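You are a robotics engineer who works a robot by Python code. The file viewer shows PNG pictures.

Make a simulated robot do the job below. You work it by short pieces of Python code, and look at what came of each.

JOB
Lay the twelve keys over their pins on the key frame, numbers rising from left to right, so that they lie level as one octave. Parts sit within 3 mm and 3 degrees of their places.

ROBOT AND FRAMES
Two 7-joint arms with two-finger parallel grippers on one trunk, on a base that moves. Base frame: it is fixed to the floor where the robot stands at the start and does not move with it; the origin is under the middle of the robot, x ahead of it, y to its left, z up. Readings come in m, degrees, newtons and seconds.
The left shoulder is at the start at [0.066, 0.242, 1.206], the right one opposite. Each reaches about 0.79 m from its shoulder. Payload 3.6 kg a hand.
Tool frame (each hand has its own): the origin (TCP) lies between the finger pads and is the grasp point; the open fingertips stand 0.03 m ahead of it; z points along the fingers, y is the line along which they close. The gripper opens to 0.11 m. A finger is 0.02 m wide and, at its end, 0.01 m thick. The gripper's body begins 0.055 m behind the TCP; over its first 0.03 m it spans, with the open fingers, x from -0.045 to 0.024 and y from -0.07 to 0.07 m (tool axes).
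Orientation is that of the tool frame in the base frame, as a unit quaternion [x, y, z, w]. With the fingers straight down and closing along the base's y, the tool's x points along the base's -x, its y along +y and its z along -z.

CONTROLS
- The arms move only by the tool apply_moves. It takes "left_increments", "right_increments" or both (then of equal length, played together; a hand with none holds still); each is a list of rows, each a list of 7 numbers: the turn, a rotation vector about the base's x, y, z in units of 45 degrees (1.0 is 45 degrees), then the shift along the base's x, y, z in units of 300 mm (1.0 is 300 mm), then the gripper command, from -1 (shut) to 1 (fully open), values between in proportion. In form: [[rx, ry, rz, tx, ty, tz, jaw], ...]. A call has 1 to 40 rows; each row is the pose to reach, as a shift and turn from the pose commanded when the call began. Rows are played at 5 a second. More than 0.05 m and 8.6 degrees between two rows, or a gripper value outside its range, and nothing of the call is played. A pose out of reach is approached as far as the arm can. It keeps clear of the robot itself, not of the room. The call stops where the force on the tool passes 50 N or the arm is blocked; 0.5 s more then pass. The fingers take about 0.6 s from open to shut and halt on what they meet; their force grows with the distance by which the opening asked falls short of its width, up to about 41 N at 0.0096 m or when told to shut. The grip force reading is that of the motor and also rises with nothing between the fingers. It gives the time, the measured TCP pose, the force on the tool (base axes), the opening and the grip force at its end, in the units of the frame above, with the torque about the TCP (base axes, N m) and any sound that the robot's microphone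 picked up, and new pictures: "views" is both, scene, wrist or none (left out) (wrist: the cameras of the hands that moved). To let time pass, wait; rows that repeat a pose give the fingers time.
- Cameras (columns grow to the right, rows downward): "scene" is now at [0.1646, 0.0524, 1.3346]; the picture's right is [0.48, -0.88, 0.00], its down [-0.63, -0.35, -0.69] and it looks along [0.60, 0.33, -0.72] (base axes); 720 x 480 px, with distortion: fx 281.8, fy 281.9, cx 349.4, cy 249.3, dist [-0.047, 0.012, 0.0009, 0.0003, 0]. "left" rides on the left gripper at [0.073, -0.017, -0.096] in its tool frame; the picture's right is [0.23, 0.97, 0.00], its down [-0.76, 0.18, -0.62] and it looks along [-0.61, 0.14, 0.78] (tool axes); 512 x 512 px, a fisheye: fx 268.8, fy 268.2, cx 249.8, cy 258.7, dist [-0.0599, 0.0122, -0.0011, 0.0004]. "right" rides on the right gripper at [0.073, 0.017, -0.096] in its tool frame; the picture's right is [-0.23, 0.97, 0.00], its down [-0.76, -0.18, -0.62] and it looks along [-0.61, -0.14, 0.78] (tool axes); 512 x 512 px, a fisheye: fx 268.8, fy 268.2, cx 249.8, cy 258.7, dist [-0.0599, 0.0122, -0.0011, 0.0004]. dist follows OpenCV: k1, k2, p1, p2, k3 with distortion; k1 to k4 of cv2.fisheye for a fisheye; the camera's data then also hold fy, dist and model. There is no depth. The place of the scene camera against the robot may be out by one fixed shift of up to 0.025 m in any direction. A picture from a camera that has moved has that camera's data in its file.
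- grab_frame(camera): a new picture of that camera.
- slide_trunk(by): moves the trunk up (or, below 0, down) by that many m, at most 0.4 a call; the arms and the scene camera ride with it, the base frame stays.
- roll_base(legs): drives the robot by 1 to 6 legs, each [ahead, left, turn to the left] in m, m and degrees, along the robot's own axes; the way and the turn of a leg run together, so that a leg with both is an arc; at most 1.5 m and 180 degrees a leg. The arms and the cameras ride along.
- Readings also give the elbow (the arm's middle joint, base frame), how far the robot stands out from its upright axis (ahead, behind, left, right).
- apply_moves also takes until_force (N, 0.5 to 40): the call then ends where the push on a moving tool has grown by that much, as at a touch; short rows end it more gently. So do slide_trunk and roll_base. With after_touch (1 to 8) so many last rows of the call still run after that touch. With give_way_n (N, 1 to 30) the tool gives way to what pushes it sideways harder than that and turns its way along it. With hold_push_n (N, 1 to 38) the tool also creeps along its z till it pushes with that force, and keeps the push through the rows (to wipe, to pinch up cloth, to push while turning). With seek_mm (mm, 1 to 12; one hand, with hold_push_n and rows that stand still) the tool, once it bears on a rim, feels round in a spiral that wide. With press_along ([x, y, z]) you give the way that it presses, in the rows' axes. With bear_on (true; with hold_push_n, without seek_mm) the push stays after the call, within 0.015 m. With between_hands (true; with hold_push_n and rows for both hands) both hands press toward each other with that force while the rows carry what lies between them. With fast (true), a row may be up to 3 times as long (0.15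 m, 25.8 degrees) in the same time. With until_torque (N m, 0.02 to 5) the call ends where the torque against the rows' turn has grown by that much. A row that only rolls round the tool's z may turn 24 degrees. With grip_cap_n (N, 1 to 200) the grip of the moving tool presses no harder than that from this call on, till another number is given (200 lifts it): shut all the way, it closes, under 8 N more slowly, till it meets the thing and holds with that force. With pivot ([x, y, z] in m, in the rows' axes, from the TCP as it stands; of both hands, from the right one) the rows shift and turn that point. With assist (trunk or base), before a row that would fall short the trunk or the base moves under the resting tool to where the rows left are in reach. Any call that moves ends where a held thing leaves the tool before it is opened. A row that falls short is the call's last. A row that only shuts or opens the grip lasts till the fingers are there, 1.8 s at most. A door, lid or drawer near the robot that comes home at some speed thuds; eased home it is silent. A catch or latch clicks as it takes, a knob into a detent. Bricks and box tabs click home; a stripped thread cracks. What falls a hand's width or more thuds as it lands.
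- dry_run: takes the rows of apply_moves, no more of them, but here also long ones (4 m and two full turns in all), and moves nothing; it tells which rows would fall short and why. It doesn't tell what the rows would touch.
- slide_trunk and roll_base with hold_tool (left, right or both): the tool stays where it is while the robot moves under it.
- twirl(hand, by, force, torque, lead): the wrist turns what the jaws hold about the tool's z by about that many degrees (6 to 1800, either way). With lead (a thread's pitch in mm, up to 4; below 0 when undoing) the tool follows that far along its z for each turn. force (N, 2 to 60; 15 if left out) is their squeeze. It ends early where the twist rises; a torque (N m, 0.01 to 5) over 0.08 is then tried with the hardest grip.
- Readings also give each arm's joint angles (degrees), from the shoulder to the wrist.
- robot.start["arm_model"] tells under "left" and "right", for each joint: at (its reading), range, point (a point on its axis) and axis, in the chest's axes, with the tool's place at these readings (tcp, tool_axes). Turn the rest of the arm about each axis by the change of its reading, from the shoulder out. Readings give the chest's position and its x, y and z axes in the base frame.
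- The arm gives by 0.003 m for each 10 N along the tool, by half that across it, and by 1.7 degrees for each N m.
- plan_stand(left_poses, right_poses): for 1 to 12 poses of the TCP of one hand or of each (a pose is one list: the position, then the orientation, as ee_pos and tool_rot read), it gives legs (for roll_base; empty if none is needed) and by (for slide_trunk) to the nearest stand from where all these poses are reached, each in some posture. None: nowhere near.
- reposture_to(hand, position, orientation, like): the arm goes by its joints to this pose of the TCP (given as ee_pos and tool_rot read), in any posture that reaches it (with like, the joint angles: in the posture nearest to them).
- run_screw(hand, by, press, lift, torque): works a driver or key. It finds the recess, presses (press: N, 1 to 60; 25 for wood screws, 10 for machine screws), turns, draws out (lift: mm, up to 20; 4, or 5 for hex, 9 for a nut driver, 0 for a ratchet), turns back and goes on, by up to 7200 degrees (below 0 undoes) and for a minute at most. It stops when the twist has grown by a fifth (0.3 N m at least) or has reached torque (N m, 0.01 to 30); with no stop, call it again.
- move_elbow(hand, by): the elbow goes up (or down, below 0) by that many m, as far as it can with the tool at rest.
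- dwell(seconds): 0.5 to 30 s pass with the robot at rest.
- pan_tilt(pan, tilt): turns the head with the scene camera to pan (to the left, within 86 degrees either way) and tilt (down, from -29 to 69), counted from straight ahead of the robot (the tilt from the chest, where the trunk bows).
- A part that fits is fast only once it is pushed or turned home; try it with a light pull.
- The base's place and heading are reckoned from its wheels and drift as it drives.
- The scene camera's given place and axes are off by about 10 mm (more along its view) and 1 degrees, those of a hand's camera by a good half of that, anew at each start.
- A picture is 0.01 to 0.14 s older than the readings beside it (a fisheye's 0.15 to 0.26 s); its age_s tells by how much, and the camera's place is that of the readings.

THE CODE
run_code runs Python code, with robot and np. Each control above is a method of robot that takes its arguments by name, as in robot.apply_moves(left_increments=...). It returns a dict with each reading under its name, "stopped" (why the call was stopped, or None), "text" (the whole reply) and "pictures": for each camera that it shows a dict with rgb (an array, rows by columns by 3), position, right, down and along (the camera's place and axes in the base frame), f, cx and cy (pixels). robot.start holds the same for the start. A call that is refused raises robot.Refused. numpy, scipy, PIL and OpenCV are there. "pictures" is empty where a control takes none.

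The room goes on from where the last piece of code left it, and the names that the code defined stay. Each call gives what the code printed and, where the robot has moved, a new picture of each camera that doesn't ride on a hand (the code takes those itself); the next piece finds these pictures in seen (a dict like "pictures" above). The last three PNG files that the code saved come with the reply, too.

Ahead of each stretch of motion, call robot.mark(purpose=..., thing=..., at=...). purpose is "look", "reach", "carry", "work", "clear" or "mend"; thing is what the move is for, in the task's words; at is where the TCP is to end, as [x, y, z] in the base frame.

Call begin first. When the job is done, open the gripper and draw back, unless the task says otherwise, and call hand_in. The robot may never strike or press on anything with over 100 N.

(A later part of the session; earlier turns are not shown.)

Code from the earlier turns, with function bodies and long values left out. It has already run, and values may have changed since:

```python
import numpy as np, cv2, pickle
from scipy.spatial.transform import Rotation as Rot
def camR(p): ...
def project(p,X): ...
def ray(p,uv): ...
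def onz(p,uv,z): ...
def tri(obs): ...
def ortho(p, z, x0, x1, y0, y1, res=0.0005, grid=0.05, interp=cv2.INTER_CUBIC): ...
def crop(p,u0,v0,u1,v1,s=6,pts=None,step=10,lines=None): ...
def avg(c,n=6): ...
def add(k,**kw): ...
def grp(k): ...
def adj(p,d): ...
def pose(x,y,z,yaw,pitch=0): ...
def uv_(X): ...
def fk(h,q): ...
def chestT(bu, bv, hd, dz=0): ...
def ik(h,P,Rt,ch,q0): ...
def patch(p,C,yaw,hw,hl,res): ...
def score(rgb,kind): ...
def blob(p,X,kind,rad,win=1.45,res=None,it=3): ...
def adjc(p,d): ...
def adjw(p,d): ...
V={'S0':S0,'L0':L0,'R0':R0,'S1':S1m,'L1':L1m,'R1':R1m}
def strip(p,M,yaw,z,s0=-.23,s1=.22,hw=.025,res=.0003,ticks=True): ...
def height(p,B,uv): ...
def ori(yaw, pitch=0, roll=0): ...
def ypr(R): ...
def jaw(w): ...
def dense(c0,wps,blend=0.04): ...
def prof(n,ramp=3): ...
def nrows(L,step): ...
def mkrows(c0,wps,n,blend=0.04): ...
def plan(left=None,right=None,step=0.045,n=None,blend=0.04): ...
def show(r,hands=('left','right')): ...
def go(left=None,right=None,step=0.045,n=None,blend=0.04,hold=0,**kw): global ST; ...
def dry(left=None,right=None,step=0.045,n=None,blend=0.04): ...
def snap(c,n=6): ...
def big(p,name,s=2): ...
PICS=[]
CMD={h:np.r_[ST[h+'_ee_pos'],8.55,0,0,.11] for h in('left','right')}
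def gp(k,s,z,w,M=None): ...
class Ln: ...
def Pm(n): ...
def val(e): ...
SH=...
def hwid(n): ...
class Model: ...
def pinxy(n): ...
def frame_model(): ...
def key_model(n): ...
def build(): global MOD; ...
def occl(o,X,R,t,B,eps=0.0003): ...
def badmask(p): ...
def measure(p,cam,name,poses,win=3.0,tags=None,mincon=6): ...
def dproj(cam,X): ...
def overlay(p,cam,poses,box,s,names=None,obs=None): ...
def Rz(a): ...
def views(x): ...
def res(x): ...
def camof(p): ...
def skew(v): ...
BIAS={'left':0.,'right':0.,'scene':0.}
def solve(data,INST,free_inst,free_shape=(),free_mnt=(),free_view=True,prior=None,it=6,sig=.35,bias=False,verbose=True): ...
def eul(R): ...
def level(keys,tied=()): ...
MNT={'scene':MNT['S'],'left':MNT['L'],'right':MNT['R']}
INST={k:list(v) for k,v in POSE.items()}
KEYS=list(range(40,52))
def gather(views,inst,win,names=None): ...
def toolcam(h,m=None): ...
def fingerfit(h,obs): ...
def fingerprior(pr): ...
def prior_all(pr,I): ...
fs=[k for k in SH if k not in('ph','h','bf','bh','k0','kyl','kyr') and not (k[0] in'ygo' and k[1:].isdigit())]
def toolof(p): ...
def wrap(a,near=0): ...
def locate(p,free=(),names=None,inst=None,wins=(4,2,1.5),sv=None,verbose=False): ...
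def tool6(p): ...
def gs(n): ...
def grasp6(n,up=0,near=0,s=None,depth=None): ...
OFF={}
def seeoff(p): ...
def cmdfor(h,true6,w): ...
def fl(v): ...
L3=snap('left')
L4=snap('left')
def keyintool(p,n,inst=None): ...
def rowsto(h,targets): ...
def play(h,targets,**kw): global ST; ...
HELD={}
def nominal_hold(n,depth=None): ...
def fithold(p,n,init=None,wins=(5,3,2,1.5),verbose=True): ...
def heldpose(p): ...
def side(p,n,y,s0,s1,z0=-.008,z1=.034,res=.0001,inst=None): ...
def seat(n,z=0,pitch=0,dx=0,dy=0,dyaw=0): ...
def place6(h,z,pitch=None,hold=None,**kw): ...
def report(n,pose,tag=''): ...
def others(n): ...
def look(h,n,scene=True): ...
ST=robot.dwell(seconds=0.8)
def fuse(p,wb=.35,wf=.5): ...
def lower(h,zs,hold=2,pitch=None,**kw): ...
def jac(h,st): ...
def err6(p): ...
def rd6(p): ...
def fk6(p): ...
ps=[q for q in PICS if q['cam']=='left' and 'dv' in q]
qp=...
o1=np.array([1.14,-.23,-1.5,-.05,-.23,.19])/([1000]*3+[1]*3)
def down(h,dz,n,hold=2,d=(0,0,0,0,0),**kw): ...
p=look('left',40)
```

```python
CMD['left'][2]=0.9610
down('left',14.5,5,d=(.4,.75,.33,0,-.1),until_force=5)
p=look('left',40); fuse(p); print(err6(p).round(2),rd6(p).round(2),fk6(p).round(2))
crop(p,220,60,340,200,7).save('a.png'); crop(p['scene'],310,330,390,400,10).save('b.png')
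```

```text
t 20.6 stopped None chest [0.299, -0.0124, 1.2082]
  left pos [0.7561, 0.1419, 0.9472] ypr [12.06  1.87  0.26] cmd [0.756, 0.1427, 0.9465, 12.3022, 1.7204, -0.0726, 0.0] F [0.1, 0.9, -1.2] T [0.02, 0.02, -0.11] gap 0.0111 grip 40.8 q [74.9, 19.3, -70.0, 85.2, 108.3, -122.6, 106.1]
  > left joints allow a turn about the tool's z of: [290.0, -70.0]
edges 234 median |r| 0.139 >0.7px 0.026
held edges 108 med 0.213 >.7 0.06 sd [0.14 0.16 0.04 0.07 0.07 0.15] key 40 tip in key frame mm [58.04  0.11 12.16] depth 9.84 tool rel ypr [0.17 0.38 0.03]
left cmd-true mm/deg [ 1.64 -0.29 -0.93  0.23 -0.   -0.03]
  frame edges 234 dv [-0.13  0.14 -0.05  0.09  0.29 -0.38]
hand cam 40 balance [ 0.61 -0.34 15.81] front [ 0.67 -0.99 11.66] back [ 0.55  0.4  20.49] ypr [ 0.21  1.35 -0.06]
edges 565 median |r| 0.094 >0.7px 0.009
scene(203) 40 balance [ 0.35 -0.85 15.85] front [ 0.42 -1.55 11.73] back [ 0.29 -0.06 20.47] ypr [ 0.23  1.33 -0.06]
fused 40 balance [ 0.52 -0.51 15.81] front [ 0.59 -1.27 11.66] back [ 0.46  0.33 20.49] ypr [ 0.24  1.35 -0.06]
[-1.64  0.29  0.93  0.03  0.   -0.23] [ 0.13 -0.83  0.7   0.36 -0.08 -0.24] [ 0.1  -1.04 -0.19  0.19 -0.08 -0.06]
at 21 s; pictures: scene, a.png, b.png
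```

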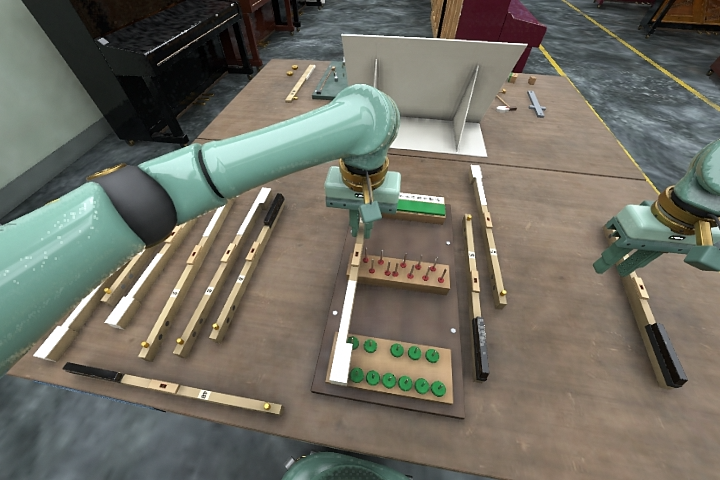

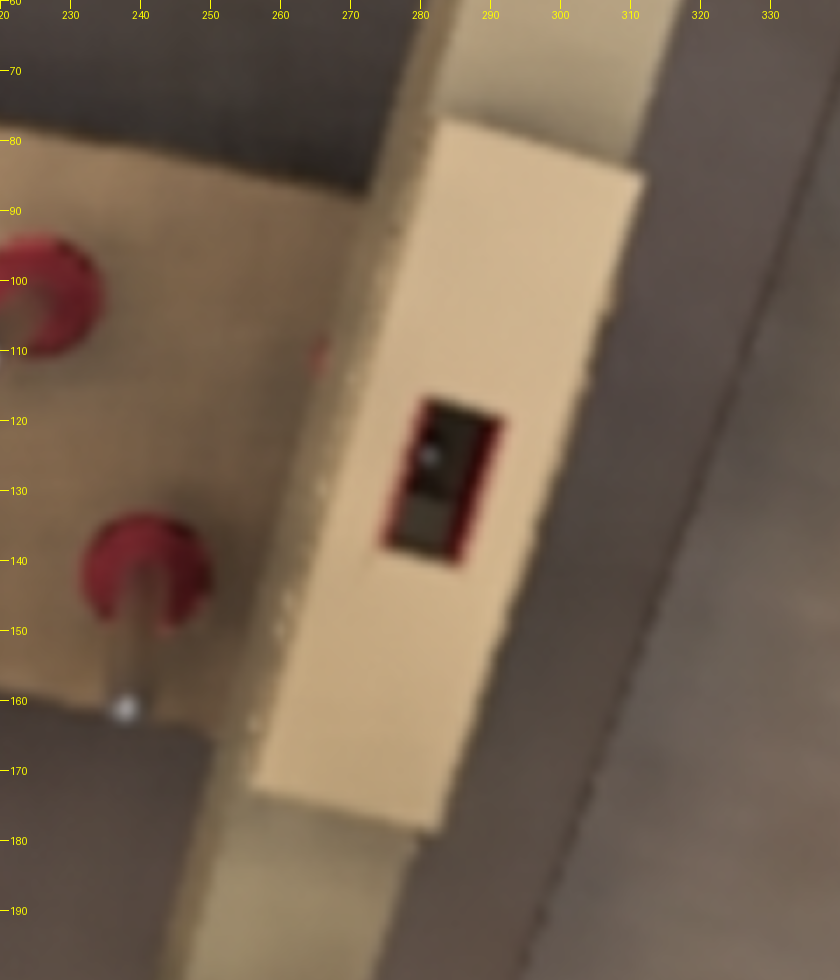

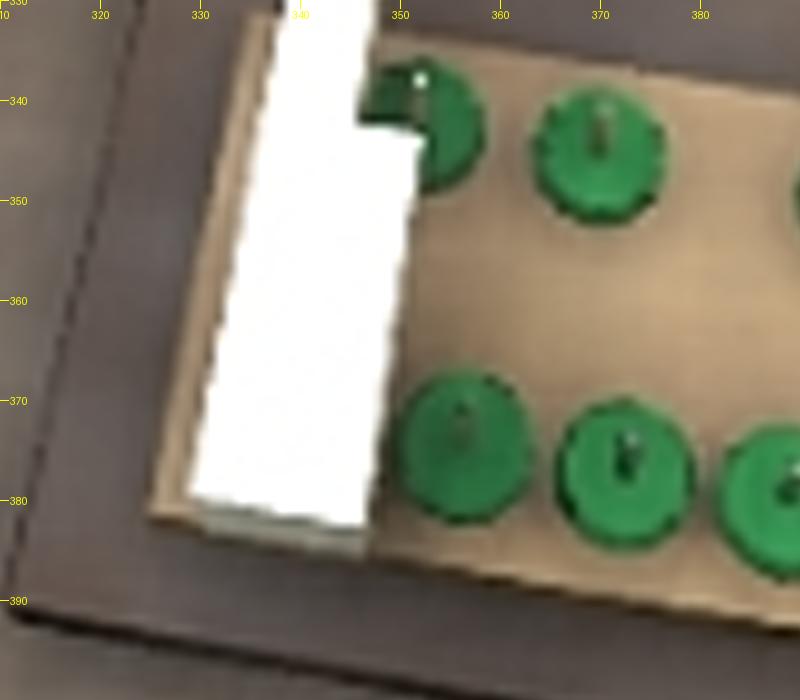

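```python
down('left',2.5,2,d=(-.3,.45,-.27,0,0),until_force=5)
p=look('left',40); fuse(p); print(err6(p).round(2),rd6(p).round(2),fk6(p).round(2))
```

```text
t 21.6 stopped None chest [0.2991, -0.0125, 1.2082]
  left pos [0.7555, 0.1426, 0.9437] ypr [12.17  1.73  0.05] cmd [0.7556, 0.1431, 0.944, 12.0322, 1.7204, -0.0726, 0.0] F [0.7, 1.9, -0.3] T [-0.03, 0.0, -0.02] gap 0.0111 grip 40.8 q [74.5, 19.3, -70.0, 85.1, 107.9, -122.3, 105.7]
  > left joints allow a turn about the tool's z of: [290.0, -70.0]
edges 229 median |r| 0.124 >0.7px 0.017
held edges 107 med 0.24 >.7 0.04 sd [0.14 0.16 0.04 0.07 0.07 0.15] key 40 tip in key frame mm [58.01  0.08 12.2 ] depth 9.8 tool rel ypr [0.15 0.38 0.09]
left cmd-true mm/deg [ 1.69  0.32 -0.62  0.04  0.05 -0.09]
  frame edges 229 dv [-0.08  0.16 -0.17 -0.59  0.09 -0.44]
hand cam 40 balance [ 0.13 -0.35 13.01] front [ 0.19 -0.81  9.01] back [ 0.08  0.16 17.51] ypr [ 0.15  1.3  -0.07]
edges 567 median |r| 0.088 >0.7px 0.014
scene(201) 40 balance [-0.23 -0.74 13.06] front [-0.16 -1.46  9.09] back [-0.28  0.06 17.53] ypr [ 0.23  1.29 -0.07]
fused 40 balance [ 0.01 -0.49 13.01] front [ 0.07 -1.13  9.01] back [-0.04  0.23 17.51] ypr [ 0.21  1.3  -0.07]
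[-1.69 -0.32  0.62  0.08  0.07 -0.04] [-0.09 -0.51 -0.3   0.12  0.01  0.14] [-0.04 -1.45 -1.03  0.15  0.06  0.11]
at 22 s; pictures: scene
```

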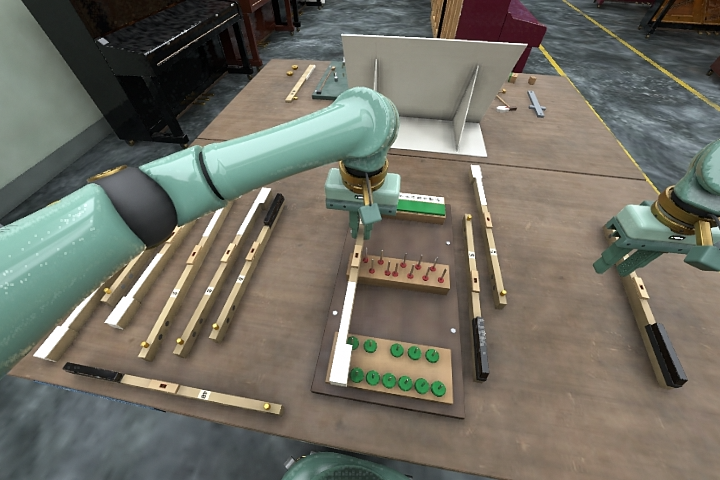

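```python
c=CMD['left'].copy(); RF=INST['F'][0]
T=[c+np.r_[RF@np.array([0,dy,-dz])/1000,dyaw,0,0,0] for dy,dz,dyaw in[(.6,.4,-.1),(.6,2,-.1),(.6,4,-.1),(.6,5,-.1),(.6,5,-.1),(.6,5,-.1)]]
play('left',T,until_force=4)
p=look('left',40); fuse(p); print(err6(p).round(2),rd6(p).round(2),fk6(p).round(2))
crop(p,220,60,340,200,7).save('a.png'); crop(p['scene'],310,330,390,400,10).save('b.png')
```

```text
t 23.1 stopped stopped in row 5 (left hand): the force on the tool changed by as much as was asked; the commanded pose now lies on the row's line, as far along as the tool got chest [0.2993, -0.0126, 1.2082]
  left pos [0.7565, 0.144, 0.9399] ypr [11.93  1.27 -0.02] cmd [0.7555, 0.1437, 0.939, 11.9322, 1.7204, -0.0726, 0.0] F [1.1, 0.5, -1.6] T [0.02, -0.06, -0.03] gap 0.0111 grip 41.3 q [74.1, 19.2, -69.9, 84.6, 107.7, -122.0, 105.0]
  > left joints allow a turn about the tool's z of: [290.0, -70.0]
  > stopped in row 5 (left hand): the force on the tool changed by as much as was asked; the commanded pose now lies on the row's line, as far along as the tool got
edges 232 median |r| 0.134 >0.7px 0.034
held edges 109 med 0.262 >.7 0.06 sd [0.14 0.17 0.04 0.07 0.07 0.16] key 40 tip in key frame mm [58.07  0.14 12.04] depth 9.96 tool rel ypr [0.19 0.23 0.04]
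left cmd-true mm/deg [ 1.57  0.25 -1.1  -0.01  0.62  0.03]
  frame edges 232 dv [-0.11  0.1  -0.14 -0.74  0.39  0.12]
hand cam 40 balance [-0.19  0.23  9.07] front [-0.17  0.02  6.38] back [-0.22  0.46 12.1 ] ypr [ 0.07  0.87 -0.14]
edges 571 median |r| 0.096 >0.7px 0.018
scene(206) 40 balance [-0.57 -0.19  9.07] front [-0.53 -0.65  6.49] back [-0.59  0.33 11.99] ypr [ 0.15  0.84 -0.14]
fused 40 balance [-0.32  0.08  9.07] front [-0.29 -0.31  6.38] back [-0.35  0.53 12.1 ] ypr [ 0.13  0.87 -0.14]
[-1.57 -0.25  1.1  -0.16  0.6   0.01] [ 1.03  0.3   0.9  -0.04  0.46  0.  ] [ 0.17 -1.84  0.3  -0.04  0.46  0.1 ]
at 23 s; pictures: scene, a.png, b.png
```

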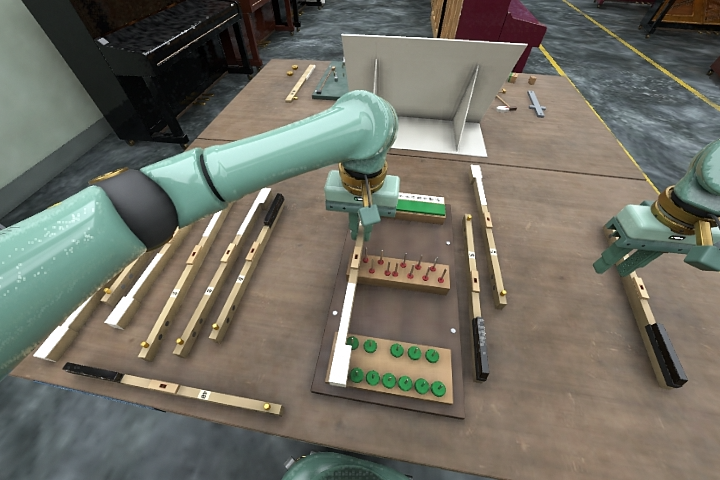

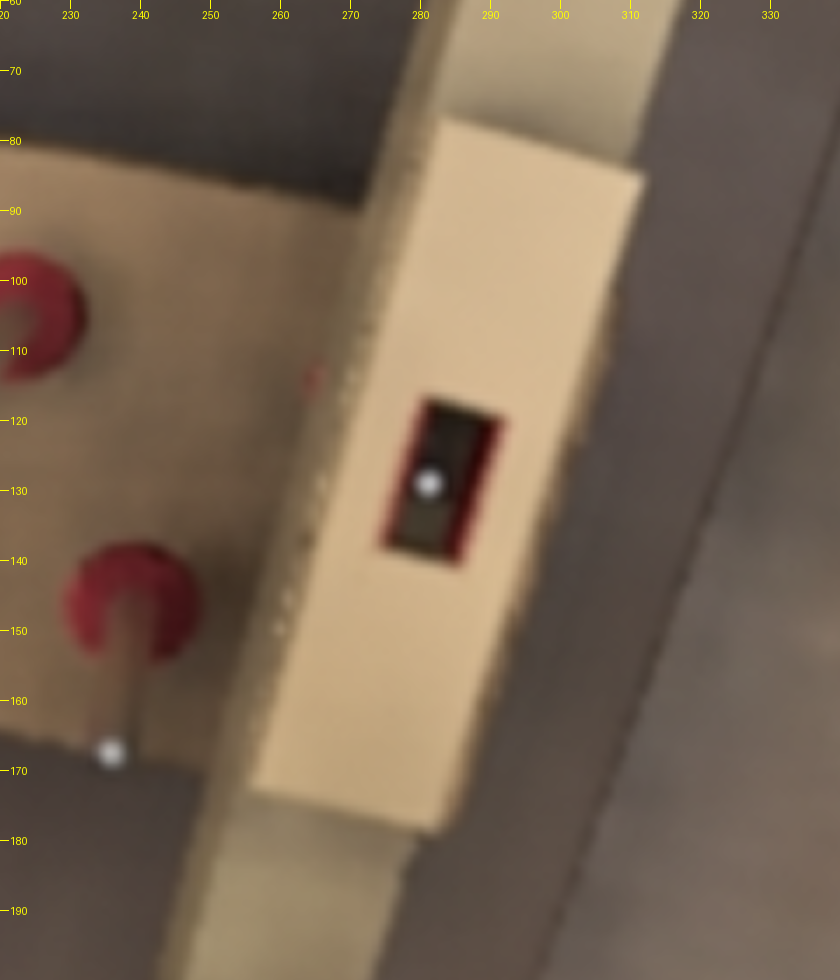

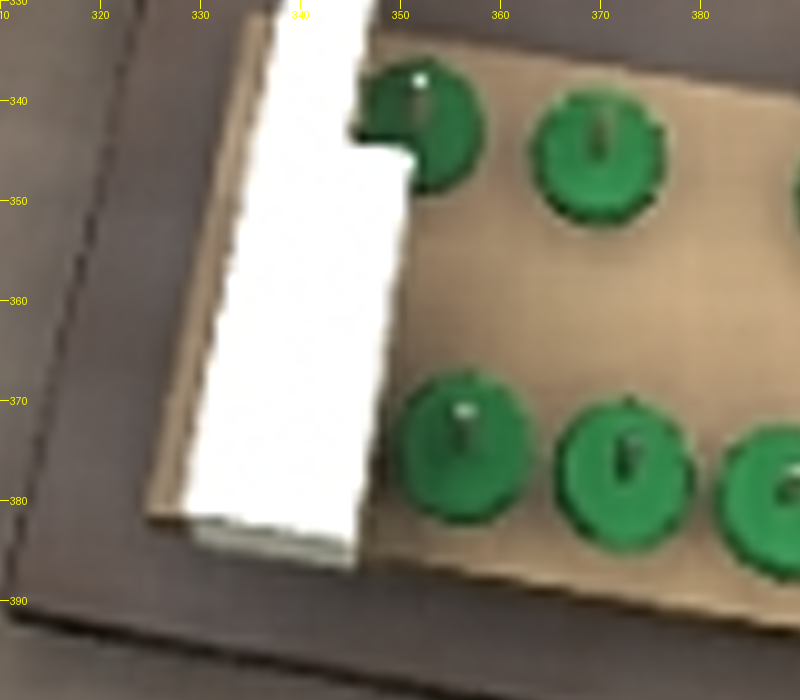

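```python
robot.mark(purpose='carry',thing='key 40',at=fl(place6('left',0.5)))
down('left',8.3,4,d=(.2,0,0,0,0),until_force=5)
p=look('left',40); fuse(p); print(err6(p).round(2),rd6(p).round(2),fk6(p).round(2))
crop(p,220,60,340,200,7).save('a.png'); crop(p['scene'],310,330,390,400,10).save('b.png')
```

```text
t 24.4 stopped None chest [0.2991, -0.013, 1.2082]
  left pos [0.7565, 0.1432, 0.9327] ypr [12.06  0.9  -0.21] cmd [0.7557, 0.1437, 0.9307, 11.9322, 1.7204, -0.0726, 0.0] F [0.6, -2.5, 1.1] T [-0.06, 0.18, -0.03] gap 0.0111 grip 41.1 q [73.4, 19.0, -69.8, 83.6, 106.9, -121.3, 103.8]
  > left joints allow a turn about the tool's z of: [290.0, -70.0]
edges 239 median |r| 0.136 >0.7px 0.021
held edges 109 med 0.299 >.7 0.07 sd [0.14 0.18 0.04 0.07 0.07 0.17] key 40 tip in key frame mm [58.08  0.17 12.05] depth 9.95 tool rel ypr [0.13 0.24 0.01]
left cmd-true mm/deg [ 0.87  0.07 -3.08  0.04  0.94  0.06]
  frame edges 239 dv [-0.04  0.13 -0.18 -0.26 -0.87  0.13]
hand cam 40 balance [0.47 0.22 3.07] front [0.49 0.   1.41] back [0.46 0.46 4.95] ypr [ 0.07  0.54 -0.14]
edges 571 median |r| 0.093 >0.7px 0.007
scene(187) 40 balance [ 0.19 -0.18  3.08] front [ 0.21 -0.61  1.47] back [0.18 0.31 4.89] ypr [ 0.14  0.52 -0.14]
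fused 40 balance [0.37 0.08 3.07] front [ 0.39 -0.3   1.41] back [0.36 0.51 4.95] ypr [ 0.12  0.54 -0.14]
[-0.87 -0.07  3.08 -0.25  0.91 -0.04] [ 0.84 -0.54  2.   -0.31  0.77  0.13] [ 0.79 -1.17  1.81 -0.15  0.86  0.11]
at 24 s; pictures: scene, a.png, b.png
```

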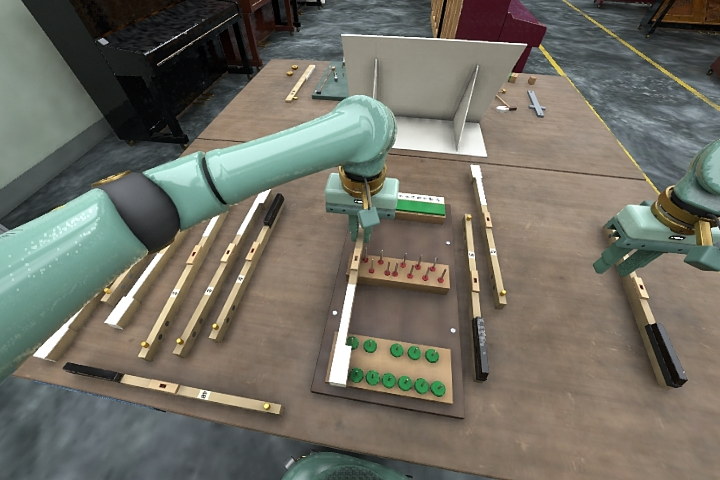

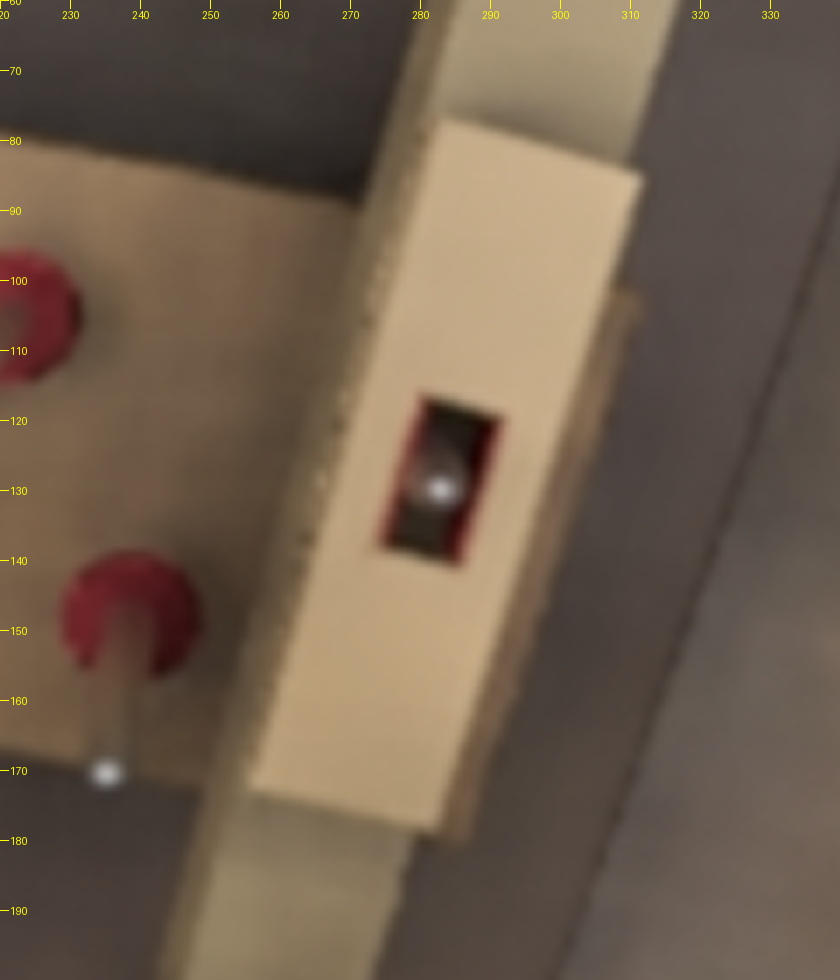

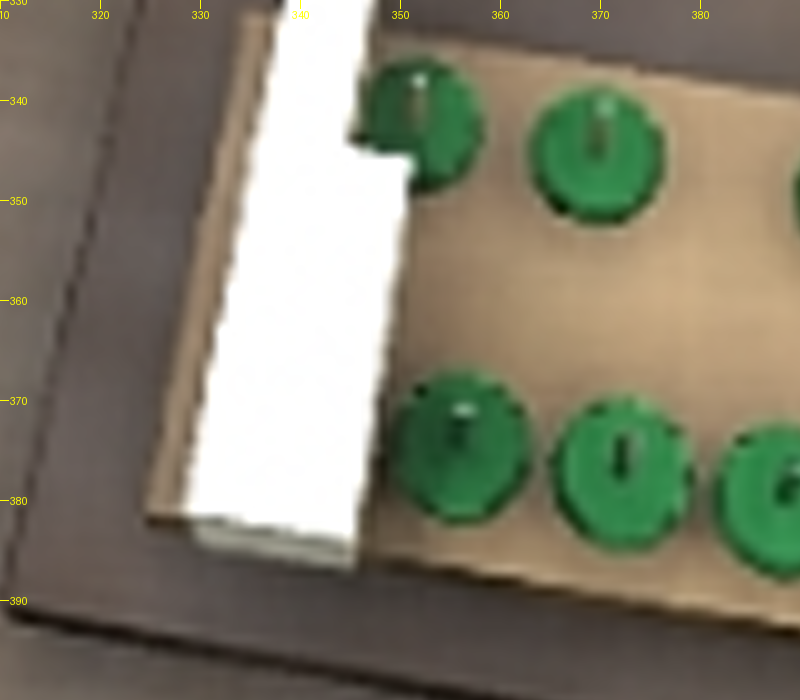

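```python
c=CMD['left'].copy(); c[6]=.020
robot.mark(purpose='clear',thing='key 40',at=fl(c+[0,0,.02,0,0,0,0]))
play('left',[c,c+[0,0,.006,0,0,0,0],c+[0,0,.016,0,0,0,0],c+[0,0,.02,0,0,0,0],c+[0,0,.02,0,0,0,0]])
HELD.pop('left')
def checkseat(ps,ns,init=True):
    for n in ns:
        if init: INST[n]=seat(n,0,0)
    for p in ps: locate(p,names=['F'],wins=(4,2,1.5))
    for win in(4,2.5,1.5):
        data=gather(ps,INST,win,ns)
        def prior(pr,I):
            for n in ns:
                R=I[n][0]; ay=INST['F'][0][:,1]; pr(float(R[:,2]@ay),{(('I',n),j):np.cross(R[:,2],ay)[j] for j in range(3)},np.radians(.5))
        sd=solve(data,INST,ns,free_view=False,prior=prior,verbose=False)
    for n in ns: report(n,INST[n],'seated')
pl=snap('left'); s=snap('scene'); checkseat([pl,s],[40])
overlay(pl,camof(pl),INST,(0,0,512,340),3,names=['F',40]).save('a.png')
overlay(s,camof(s),INST,(290,180,480,430),5,names=[40]).save('b.png')
```

```text
t 25.8 stopped None chest [0.299, -0.0126, 1.2082]
  left pos [0.7556, 0.1434, 0.9512] ypr [12.06  1.27 -0.02] cmd [0.7557, 0.1437, 0.9507, 11.9322, 1.7204, -0.0726, 0.02] F [-0.3, -0.1, 0.8] T [0.0, 0.03, 0.0] gap 0.0201 grip 0.1 q [75.8, 19.5, -70.3, 85.0, 109.7, -122.8, 105.9]
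  > left joints allow a turn about the tool's z of: [290.0, -70.0]
edges 247 median |r| 0.121 >0.7px 0.016
edges 571 median |r| 0.098 >0.7px 0.009
seated 40 balance [ 0.29 -0.32  0.56] front [ 0.29 -0.26  0.32] back [ 0.29 -0.39  0.86] ypr [-0.02  0.09 -0.33]
at 26 s; pictures: scene, a.png, b.png
```

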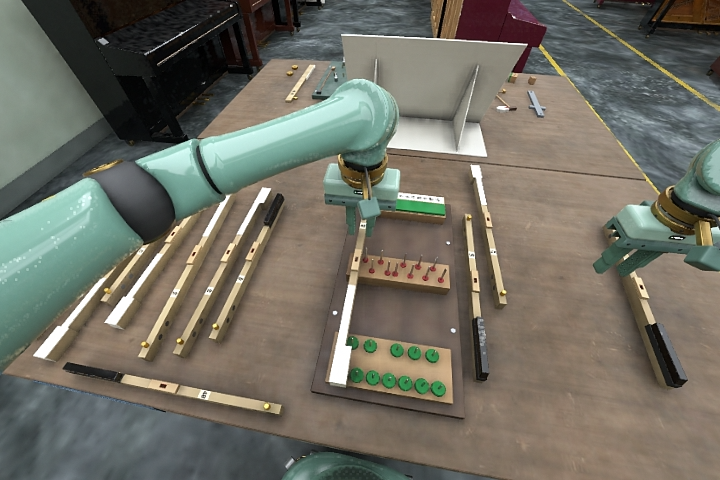

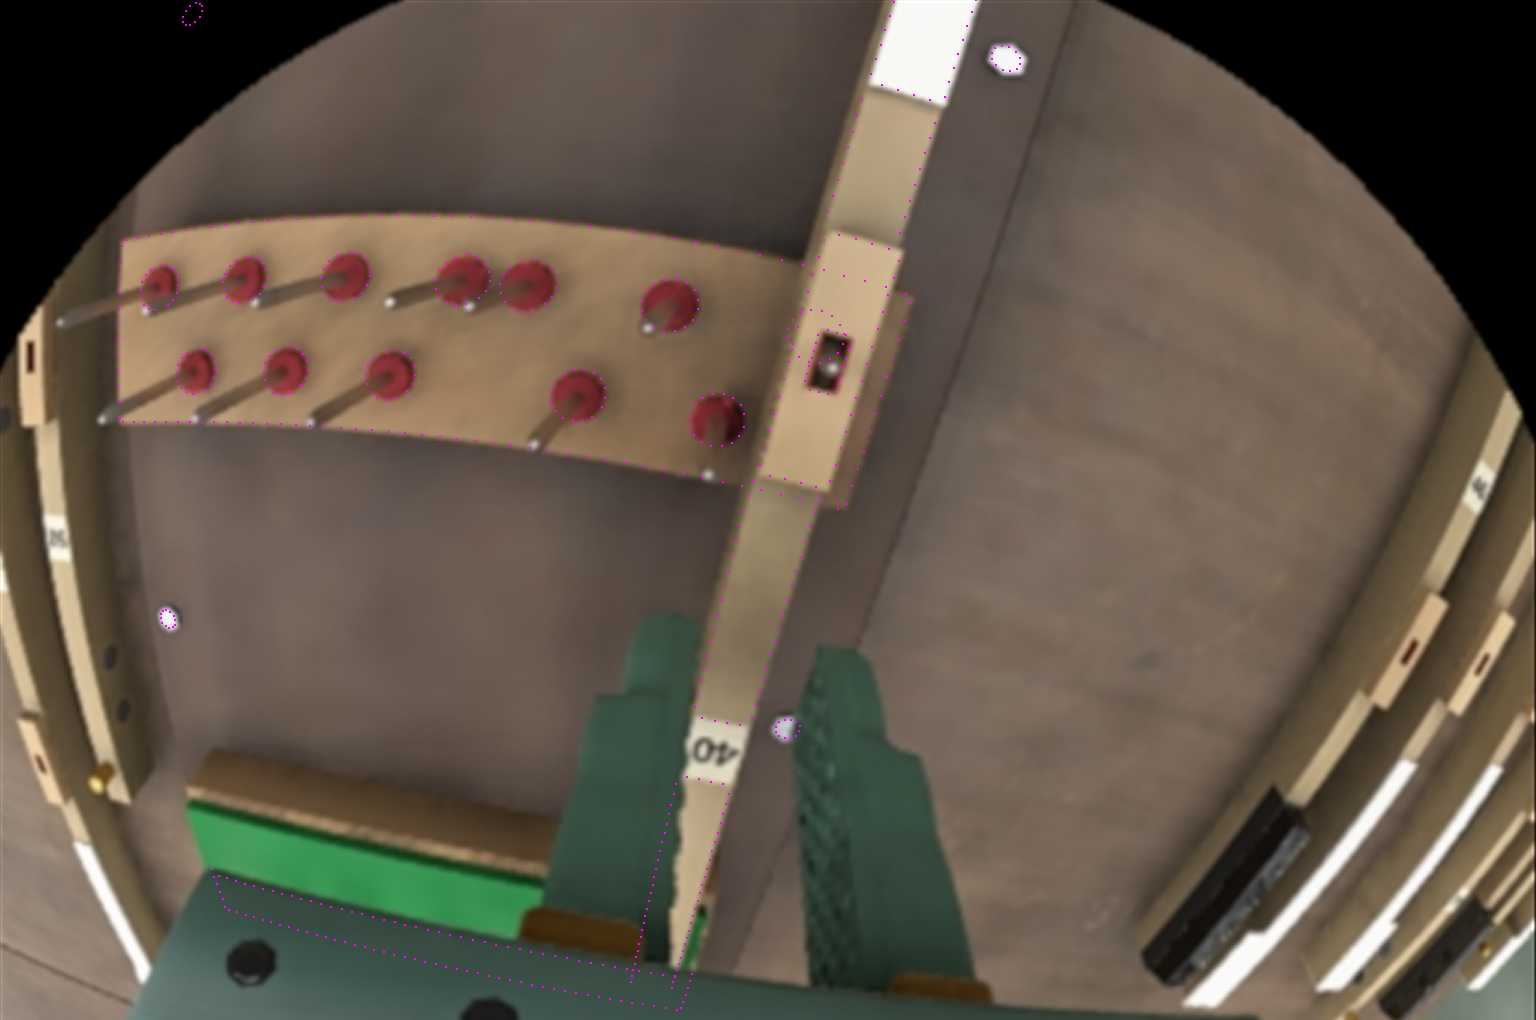

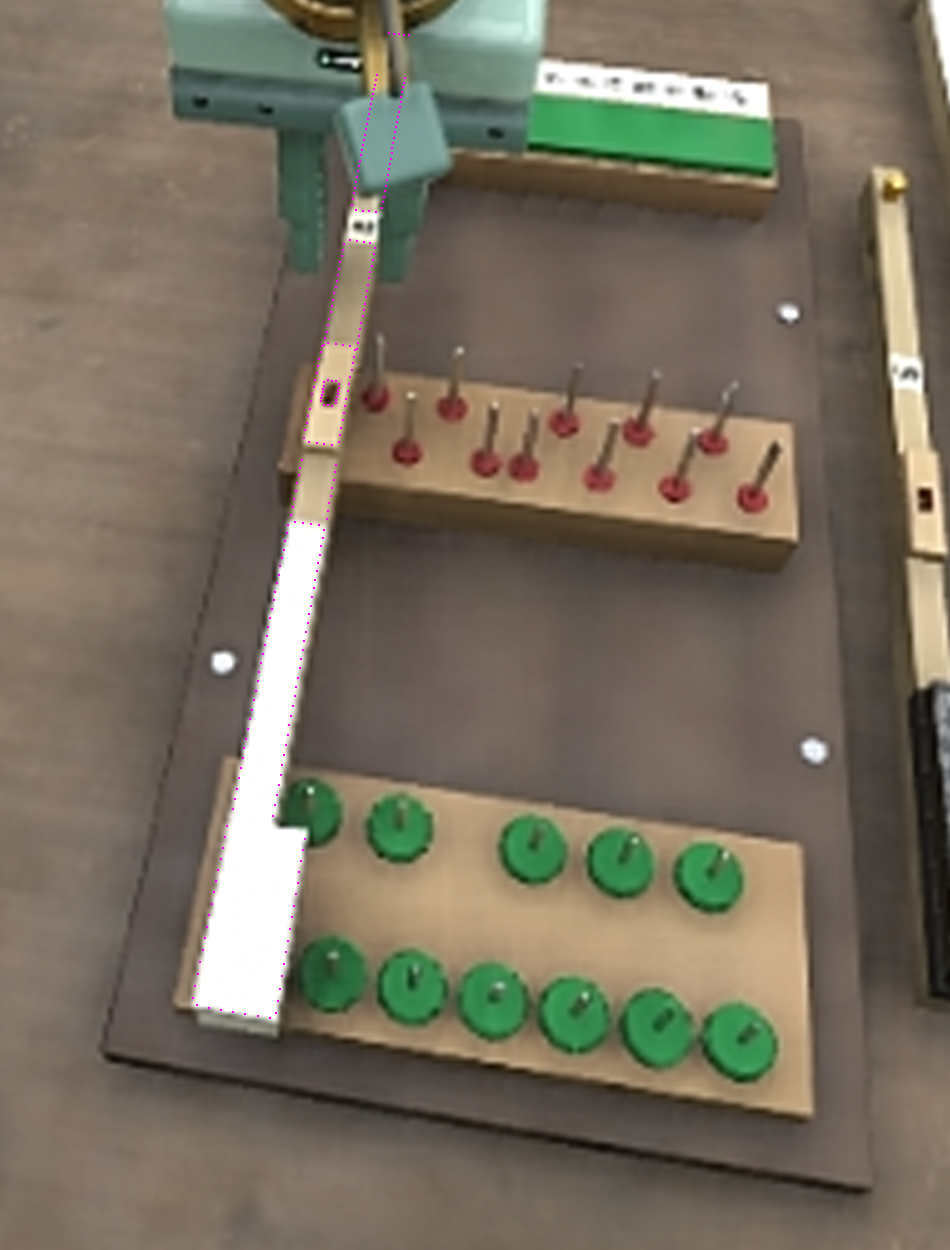

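```python
# scene at the time of each picture: key 40 on the bench (early) or in the hand (late)
I0={k:list(v) for k,v in INST.items()}
I0[40]=[Rz(22.42),np.array([.6535,.2519,.8486])]; I0[41]=[Rz(12.79),np.array([.8076,-.2976,.8486])]
late=[q for q in PICS if q['cam']=='left' and 'keypose' in q][1:]
for q in late: q['sv']=[.002]*3+[.001]*3
for q in(L3,L4): q['sv']=[.003]*3+[.002]*3
def prior_all(pr,I):
    level(list(I),KEYS)(pr,I); fingerprior(pr)
for win in(2,1.5):
    data=gather(list(V.values())+[L3,L4],I0,win)
    for q in late:
        J=dict(I0); J[40]=q['keypose']; data+=gather([q],J,win,['F'])
    sd=solve(data,I0,list(I0),fs,['left','right','scene'],prior=prior_all,bias=True)
for c in MNT: print(c,np.degrees(MNT[c][:3]).round(2),(MNT[c][3:]*1000).round(1),BIAS[c])
print({k:round(float(v),2) for k,v in SH.items() if k in fs})
for k in I0: print(k,I0[k][1].round(4),eul(I0[k][0]).round(2))
for q in late: print((q['dv']*([57.3]*3+[1000]*3)).round(2))
import collections
for q in late[:2]+late[-1:]:
    o=[o for p_,k,o in data if p_ is q][0]; tg=MOD['F'].tag[o['i']]
    print({t:(int((tg==t).sum()),round(float(np.median(o['r'][tg==t])),2)) for t in sorted(set(tg))})
```

```text
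edges 27225 median |r| 0.1 >0.7px 0.01
edges 27260 median |r| 0.099 >0.7px 0.009
scene [-0.25 -0.71 -0.21] [-3.3 -5.1 21. ] 0.1592208239191431
left [-0.13  0.1  -0.09] [-0.4 -2.6 -0.1] 0.3118319505396768
right [ 0.67 -0.2   0.39] [ 0.5 -2.1  8.6] 0.1952176314900823
{'rr': 5.44, 'rt': 2.19, 'gr': 10.57, 'gt': 3.87, 'gz': -11.12, 'sr': 3.57, 'sz': -24.84, 'gxw': -177.3, 'gxb': -131.42, 'rxb': 21.9, 'b0': -13.74, 'b1': 35.27, 'f0': -193.08, 'f1': -116.2, 'yl': 16.06, 'yr': -166.39, 'k1': 200.0, 'k2': 225.76, 'kz': -1.12, 'kz2': -5.15, 'sx0': -79.73, 'sx1': 109.36, 'syl': 24.51, 'syr': -175.1, 'ht': 1.55, 'hb': 6.04, 'bl': 21.56, 'ml': 5.15, 'mw': 2.58, 'wf': -200.23, 'wh': -150.21, 'wt': -50.07, 'wb': 198.8, 'wl': 84.66, 'll': 7.94, 'hw': 11.26, 'bt': -71.9, 'bb': 176.98, 'bll': 62.71, 'w1': 5.95, 'w2': 5.95, 'w3': 5.8, 'w4': 5.85}
F [0.6985 0.1315 0.8876] [11.72  0.   -0.  ]
51 [0.5768 0.654  0.8487] [-167.15    0.     -0.  ]
42 [0.65   0.5227 0.8487] [10.66  0.    0.  ]
43 [0.6537 0.5709 0.8487] [-168.52    0.      0.  ]
49 [0.5652 0.5856 0.8486] [11.48  0.   -0.  ]
45 [0.6234 0.4443 0.8487] [-164.81   -0.     -0.  ]
44 [0.6519 0.3823 0.8487] [-168.83    0.      0.  ]
46 [0.6725 0.3388 0.8487] [-169.16   -0.      0.  ]
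40 [0.654  0.252  0.8487] [22.43 -0.   -0.  ]
48 [0.4119 0.3248 0.8487] [-77.55  -0.    -0.  ]
50 [ 0.7584 -0.0766  0.8486] [10.57 -0.   -0.  ]
47 [ 0.9259 -0.0863  0.8487] [-167.51   -0.     -0.  ]
41 [ 0.8082 -0.2975  0.8487] [12.81 -0.    0.  ]
[ 0.04 -0.05 -0.03 -1.1  -0.41 -0.05]
[-0.04 -0.02 -0.05 -0.66  0.04 -0.29]
[ 0.03 -0.01 -0.   -0.02  0.99  0.07]
[-0.01 -0.08  0.04 -0.71 -0.9   0.67]
[-0.05  0.04  0.03  0.35  0.22 -0.38]
[-0.01  0.07 -0.09 -0.3   0.07 -0.41]
[-0.04  0.   -0.06 -0.47  0.36  0.06]
[ 0.01  0.04 -0.1   0.03 -0.86  0.1 ]
{np.str_('balb'): (36, -0.03), np.str_('balf'): (40, -0.01), np.str_('balr'): (8, 0.01), np.str_('felt'): (34, -0.03), np.str_('r40'): (5, 0.02), np.str_('r41'): (13, 0.11), np.str_('r42'): (12, -0.03), np.str_('r43'): (12, 0.0), np.str_('r44'): (13, -0.05), np.str_('r45'): (10, -0.0), np.str_('r46'): (13, -0.03), np.str_('r47'): (13, -0.07), np.str_('r48'): (13, -0.08), np.str_('r49'): (12, -0.08), np.str_('r50'): (13, 0.03), np.str_('r51'): (9, -0.1), np.str_('s'): (17, 0.01), np.str_('stb'): (34, 0.03), np.str_('str'): (5, 0.18)}
{np.str_('balb'): (33, -0.02), np.str_('balf'): (41, 0.04), np.str_('balr'): (8, 0.02), np.str_('felt'): (33, 0.01), np.str_('r40'): (7, 0.1), np.str_('r41'): (13, -0.12), np.str_('r42'): (13, 0.02), np.str_('r43'): (13, -0.05), np.str_('r44'): (13, -0.02), np.str_('r45'): (10, -0.02), np.str_('r46'): (12, -0.03), np.str_('r47'): (13, 0.03), np.str_('r48'): (13, -0.11), np.str_('r49'): (13, 0.01), np.str_('r50'): (13, 0.1), np.str_('r51'): (9, -0.11), np.str_('s'): (15, 0.04), np.str_('str'): (4, 0.12)}
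{np.str_('balb'): (31, 0.0), np.str_('balf'): (40, -0.03), np.str_('ball'): (11, 0.07), np.str_('balr'): (7, 0.06), np.str_('r41'): (13, 0.03), np.str_('r42'): (12, 0.03), np.str_('r43'): (13, -0.02), np.str_('r44'): (13, -0.1), np.str_('r45'): (8, 0.02), np.str_('r46'): (13, -0.04), np.str_('r47'): (14, -0.06), np.str_('r48'): (13, -0.06), np.str_('r49'): (9, -0.02), np.str_('r50'): (13, 0.1), np.str_('r51'): (8, -0.03), np.str_('s'): (23, -0.0)}
at 26 s; pictures: none, as the robot has not moved
```

```python
for k in I0:
    if k not in(40,41): INST[k]=I0[k]
INST[40]=seat(40,0,0); INST[41][1][2]=.8487
DEPTH=.008; PITCH=2.2
MEANOFF={'left':np.array([.002,-.0002,-.001,.1,0,-.05]),'right':np.array([.002,-.002,.001,.05,-.2,-.3])}
OFF['left']=MEANOFF['left'].copy()
def addz(c,dz,w=None):
    c=np.array(c,float); c[2]+=dz
    if w is not None: c[6]=w
    return list(c)
def hoverlook(h,n,name='a.png'):
    p=snap(h); p['dv']=np.zeros(6); locate(p,[n],wins=(5,4,2,1.5)); seeoff(p)
    o=[o for _,k,o in p['data'] if k==n][0]; print('key',n,INST[n][1].round(4),eul(INST[n][0]).round(2),'edges',len(o['i']),'med',np.median(np.abs(o['r'])).round(2),'>.7',np.mean(np.abs(o['r'])>.7).round(2)); keyintool(p,n)
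    overlay(p,camof(p),INST,(60,0,452,340),2.5).rotate(180).save(name); return p
tl=cmdfor('left',grasp6(42,.022),.026); tr=cmdfor('right',grasp6(41,.022),.026)
L=[addz(CMD['left'],.035),addz(tl,.06),tl]; Rr=[addz(tr,.02),tr]
dry(left=L,right=Rr)
robot.mark(purpose='reach',thing='key 41 (right hand) and key 42 (left hand)',at=fl(tr))
go(left=L,right=Rr,hold=2)
pr_=hoverlook('right',41,'a.png'); pl=hoverlook('left',42,'b.png')
```

```text
14 rows: every row is in reach
t 29.1 stopped None chest [0.2991, -0.0124, 1.2077]
  left pos [0.7076, 0.5331, 0.916] ypr [11.02 -0.45  0.16] cmd [0.709, 0.5332, 0.9137, 10.764, 0.0, -0.05, 0.026] F [0.6, -0.1, -0.1] T [0.01, 0.0, -0.02] gap 0.0253 grip 0.0 q [62.3, 53.3, -48.8, 66.7, 104.3, -113.6, 45.4]
  right pos [0.8873, -0.3609, 0.9162] ypr [ 5.39 -0.02 -0.34] cmd [0.8891, -0.363, 0.9162, 5.349, -0.2564, -0.3419, 0.026] F [0.5, 0.0, -0.4] T [-0.01, -0.01, 0.0] gap 0.026 grip 0.1 q [90.6, 47.7, -98.8, 57.8, 120.0, -90.5, 40.1]
  > left joints allow a turn about the tool's z of: [220.0, -130.0]
  > right joints allow a turn about the tool's z of: [140.0, -210.0]
edges 231 median |r| 0.154 >0.7px 0.0
right cmd-true mm/deg [ 2.38 -4.94  0.78 -0.13 -0.32 -0.24]
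key 41 [ 0.8521 -0.3632  0.8487] [ 5.34 -0.   -0.  ] edges 160 med 0.17 >.7 0.0
key 41 tip in key frame mm [34.93  1.82 36.7 ] depth -14.7 tool rel ypr [ 0.14  0.06 -0.1 ]
edges 952 median |r| 0.149 >0.7px 0.003
left cmd-true mm/deg [ 2.66  1.06 -1.79 -0.27  0.61 -0.16]
key 42 [0.6501 0.5227 0.8485] [10.63  0.   -0.  ] edges 173 med 0.13 >.7 0.01
key 42 tip in key frame mm [56.7  -1.09 36.92] depth -14.92 tool rel ypr [ 0.4  -0.61  0.11]
at 29 s; pictures: scene, a.png, b.png
```

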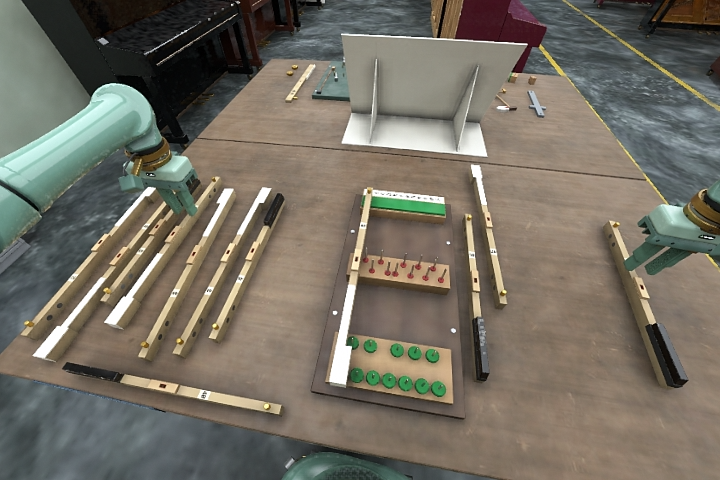

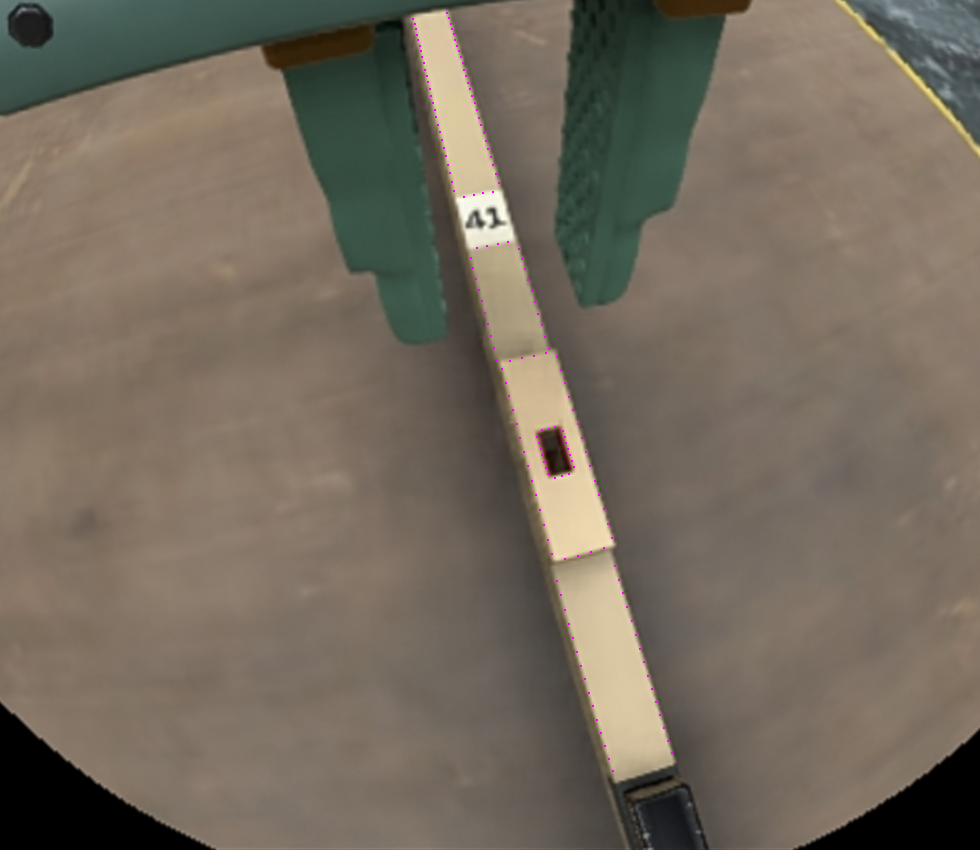

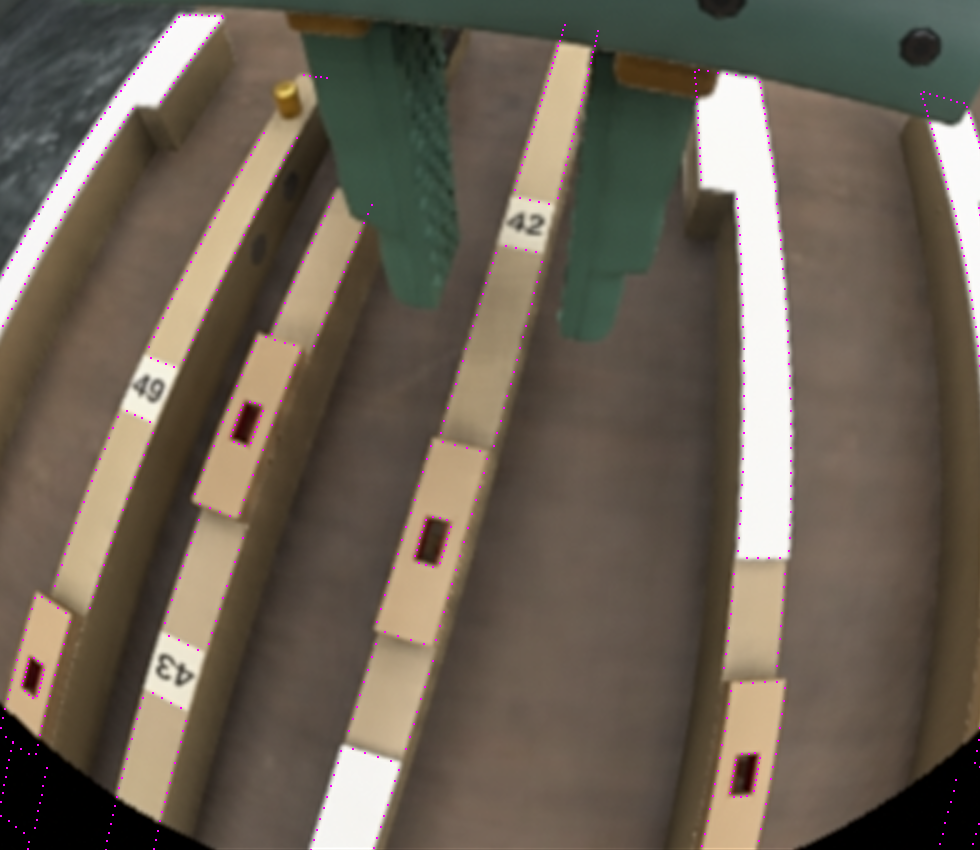

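```python
def grip(h,n,s=None,depth=None):
    t=grasp6(n,near=CMD[h][3],s=s,depth=depth); c1=np.array(cmdfor(h,t,.021)); c0=CMD[h].copy()
    robot.mark(purpose='reach',thing=f'key {n}',at=fl(t))
    T=[c0+(c1-c0)*np.array([g,g,f,g,g,g,f]) for f,g in((.25,.5),(.65,.9),(.92,1),(1,1))]
    c2=c1.copy(); c2[6]=0
    play(h,T+[c1,c2])
    p=snap(h); p['dv']=np.zeros(6); locate(p,names=others(n),wins=(4,2,1.5)); HELD.pop(h,None); I=fithold(p,n,wins=(6,4,3,2,1.5)); seeoff(p)
    overlay(p,camof(p),I,(150,0,370,340),2.5).rotate(180).save('a.png'); return p
p=grip('right',41)
```

```text
t 31.0 stopped None chest [0.2991, -0.0124, 1.2077]
  right pos [0.8895, -0.3657, 0.894] ypr [ 4.81 -0.23  0.01] cmd [0.8904, -0.3648, 0.8935, 5.2134, -0.3203, -0.2393, 0.0] F [1.1, 0.4, 1.2] T [-0.03, 0.0, -0.01] gap 0.0113 grip 40.5 q [87.6, 46.1, -98.0, 53.9, 119.3, -88.1, 37.3]
  > right joints allow a turn about the tool's z of: [140.0, -210.0]
edges 47 median |r| 0.099 >0.7px 0.0
held edges 96 med 0.153 >.7 0.0 sd [0.14 0.21 0.05 0.15 0.07 0.24] key 41 tip in key frame mm [36.22  0.08 14.07] depth 7.93 tool rel ypr [-0.23  0.34  0.05]
right cmd-true mm/deg [ 1.69 -2.6  -1.12  0.2  -0.16 -0.23]
at 31 s; pictures: scene, a.png
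```

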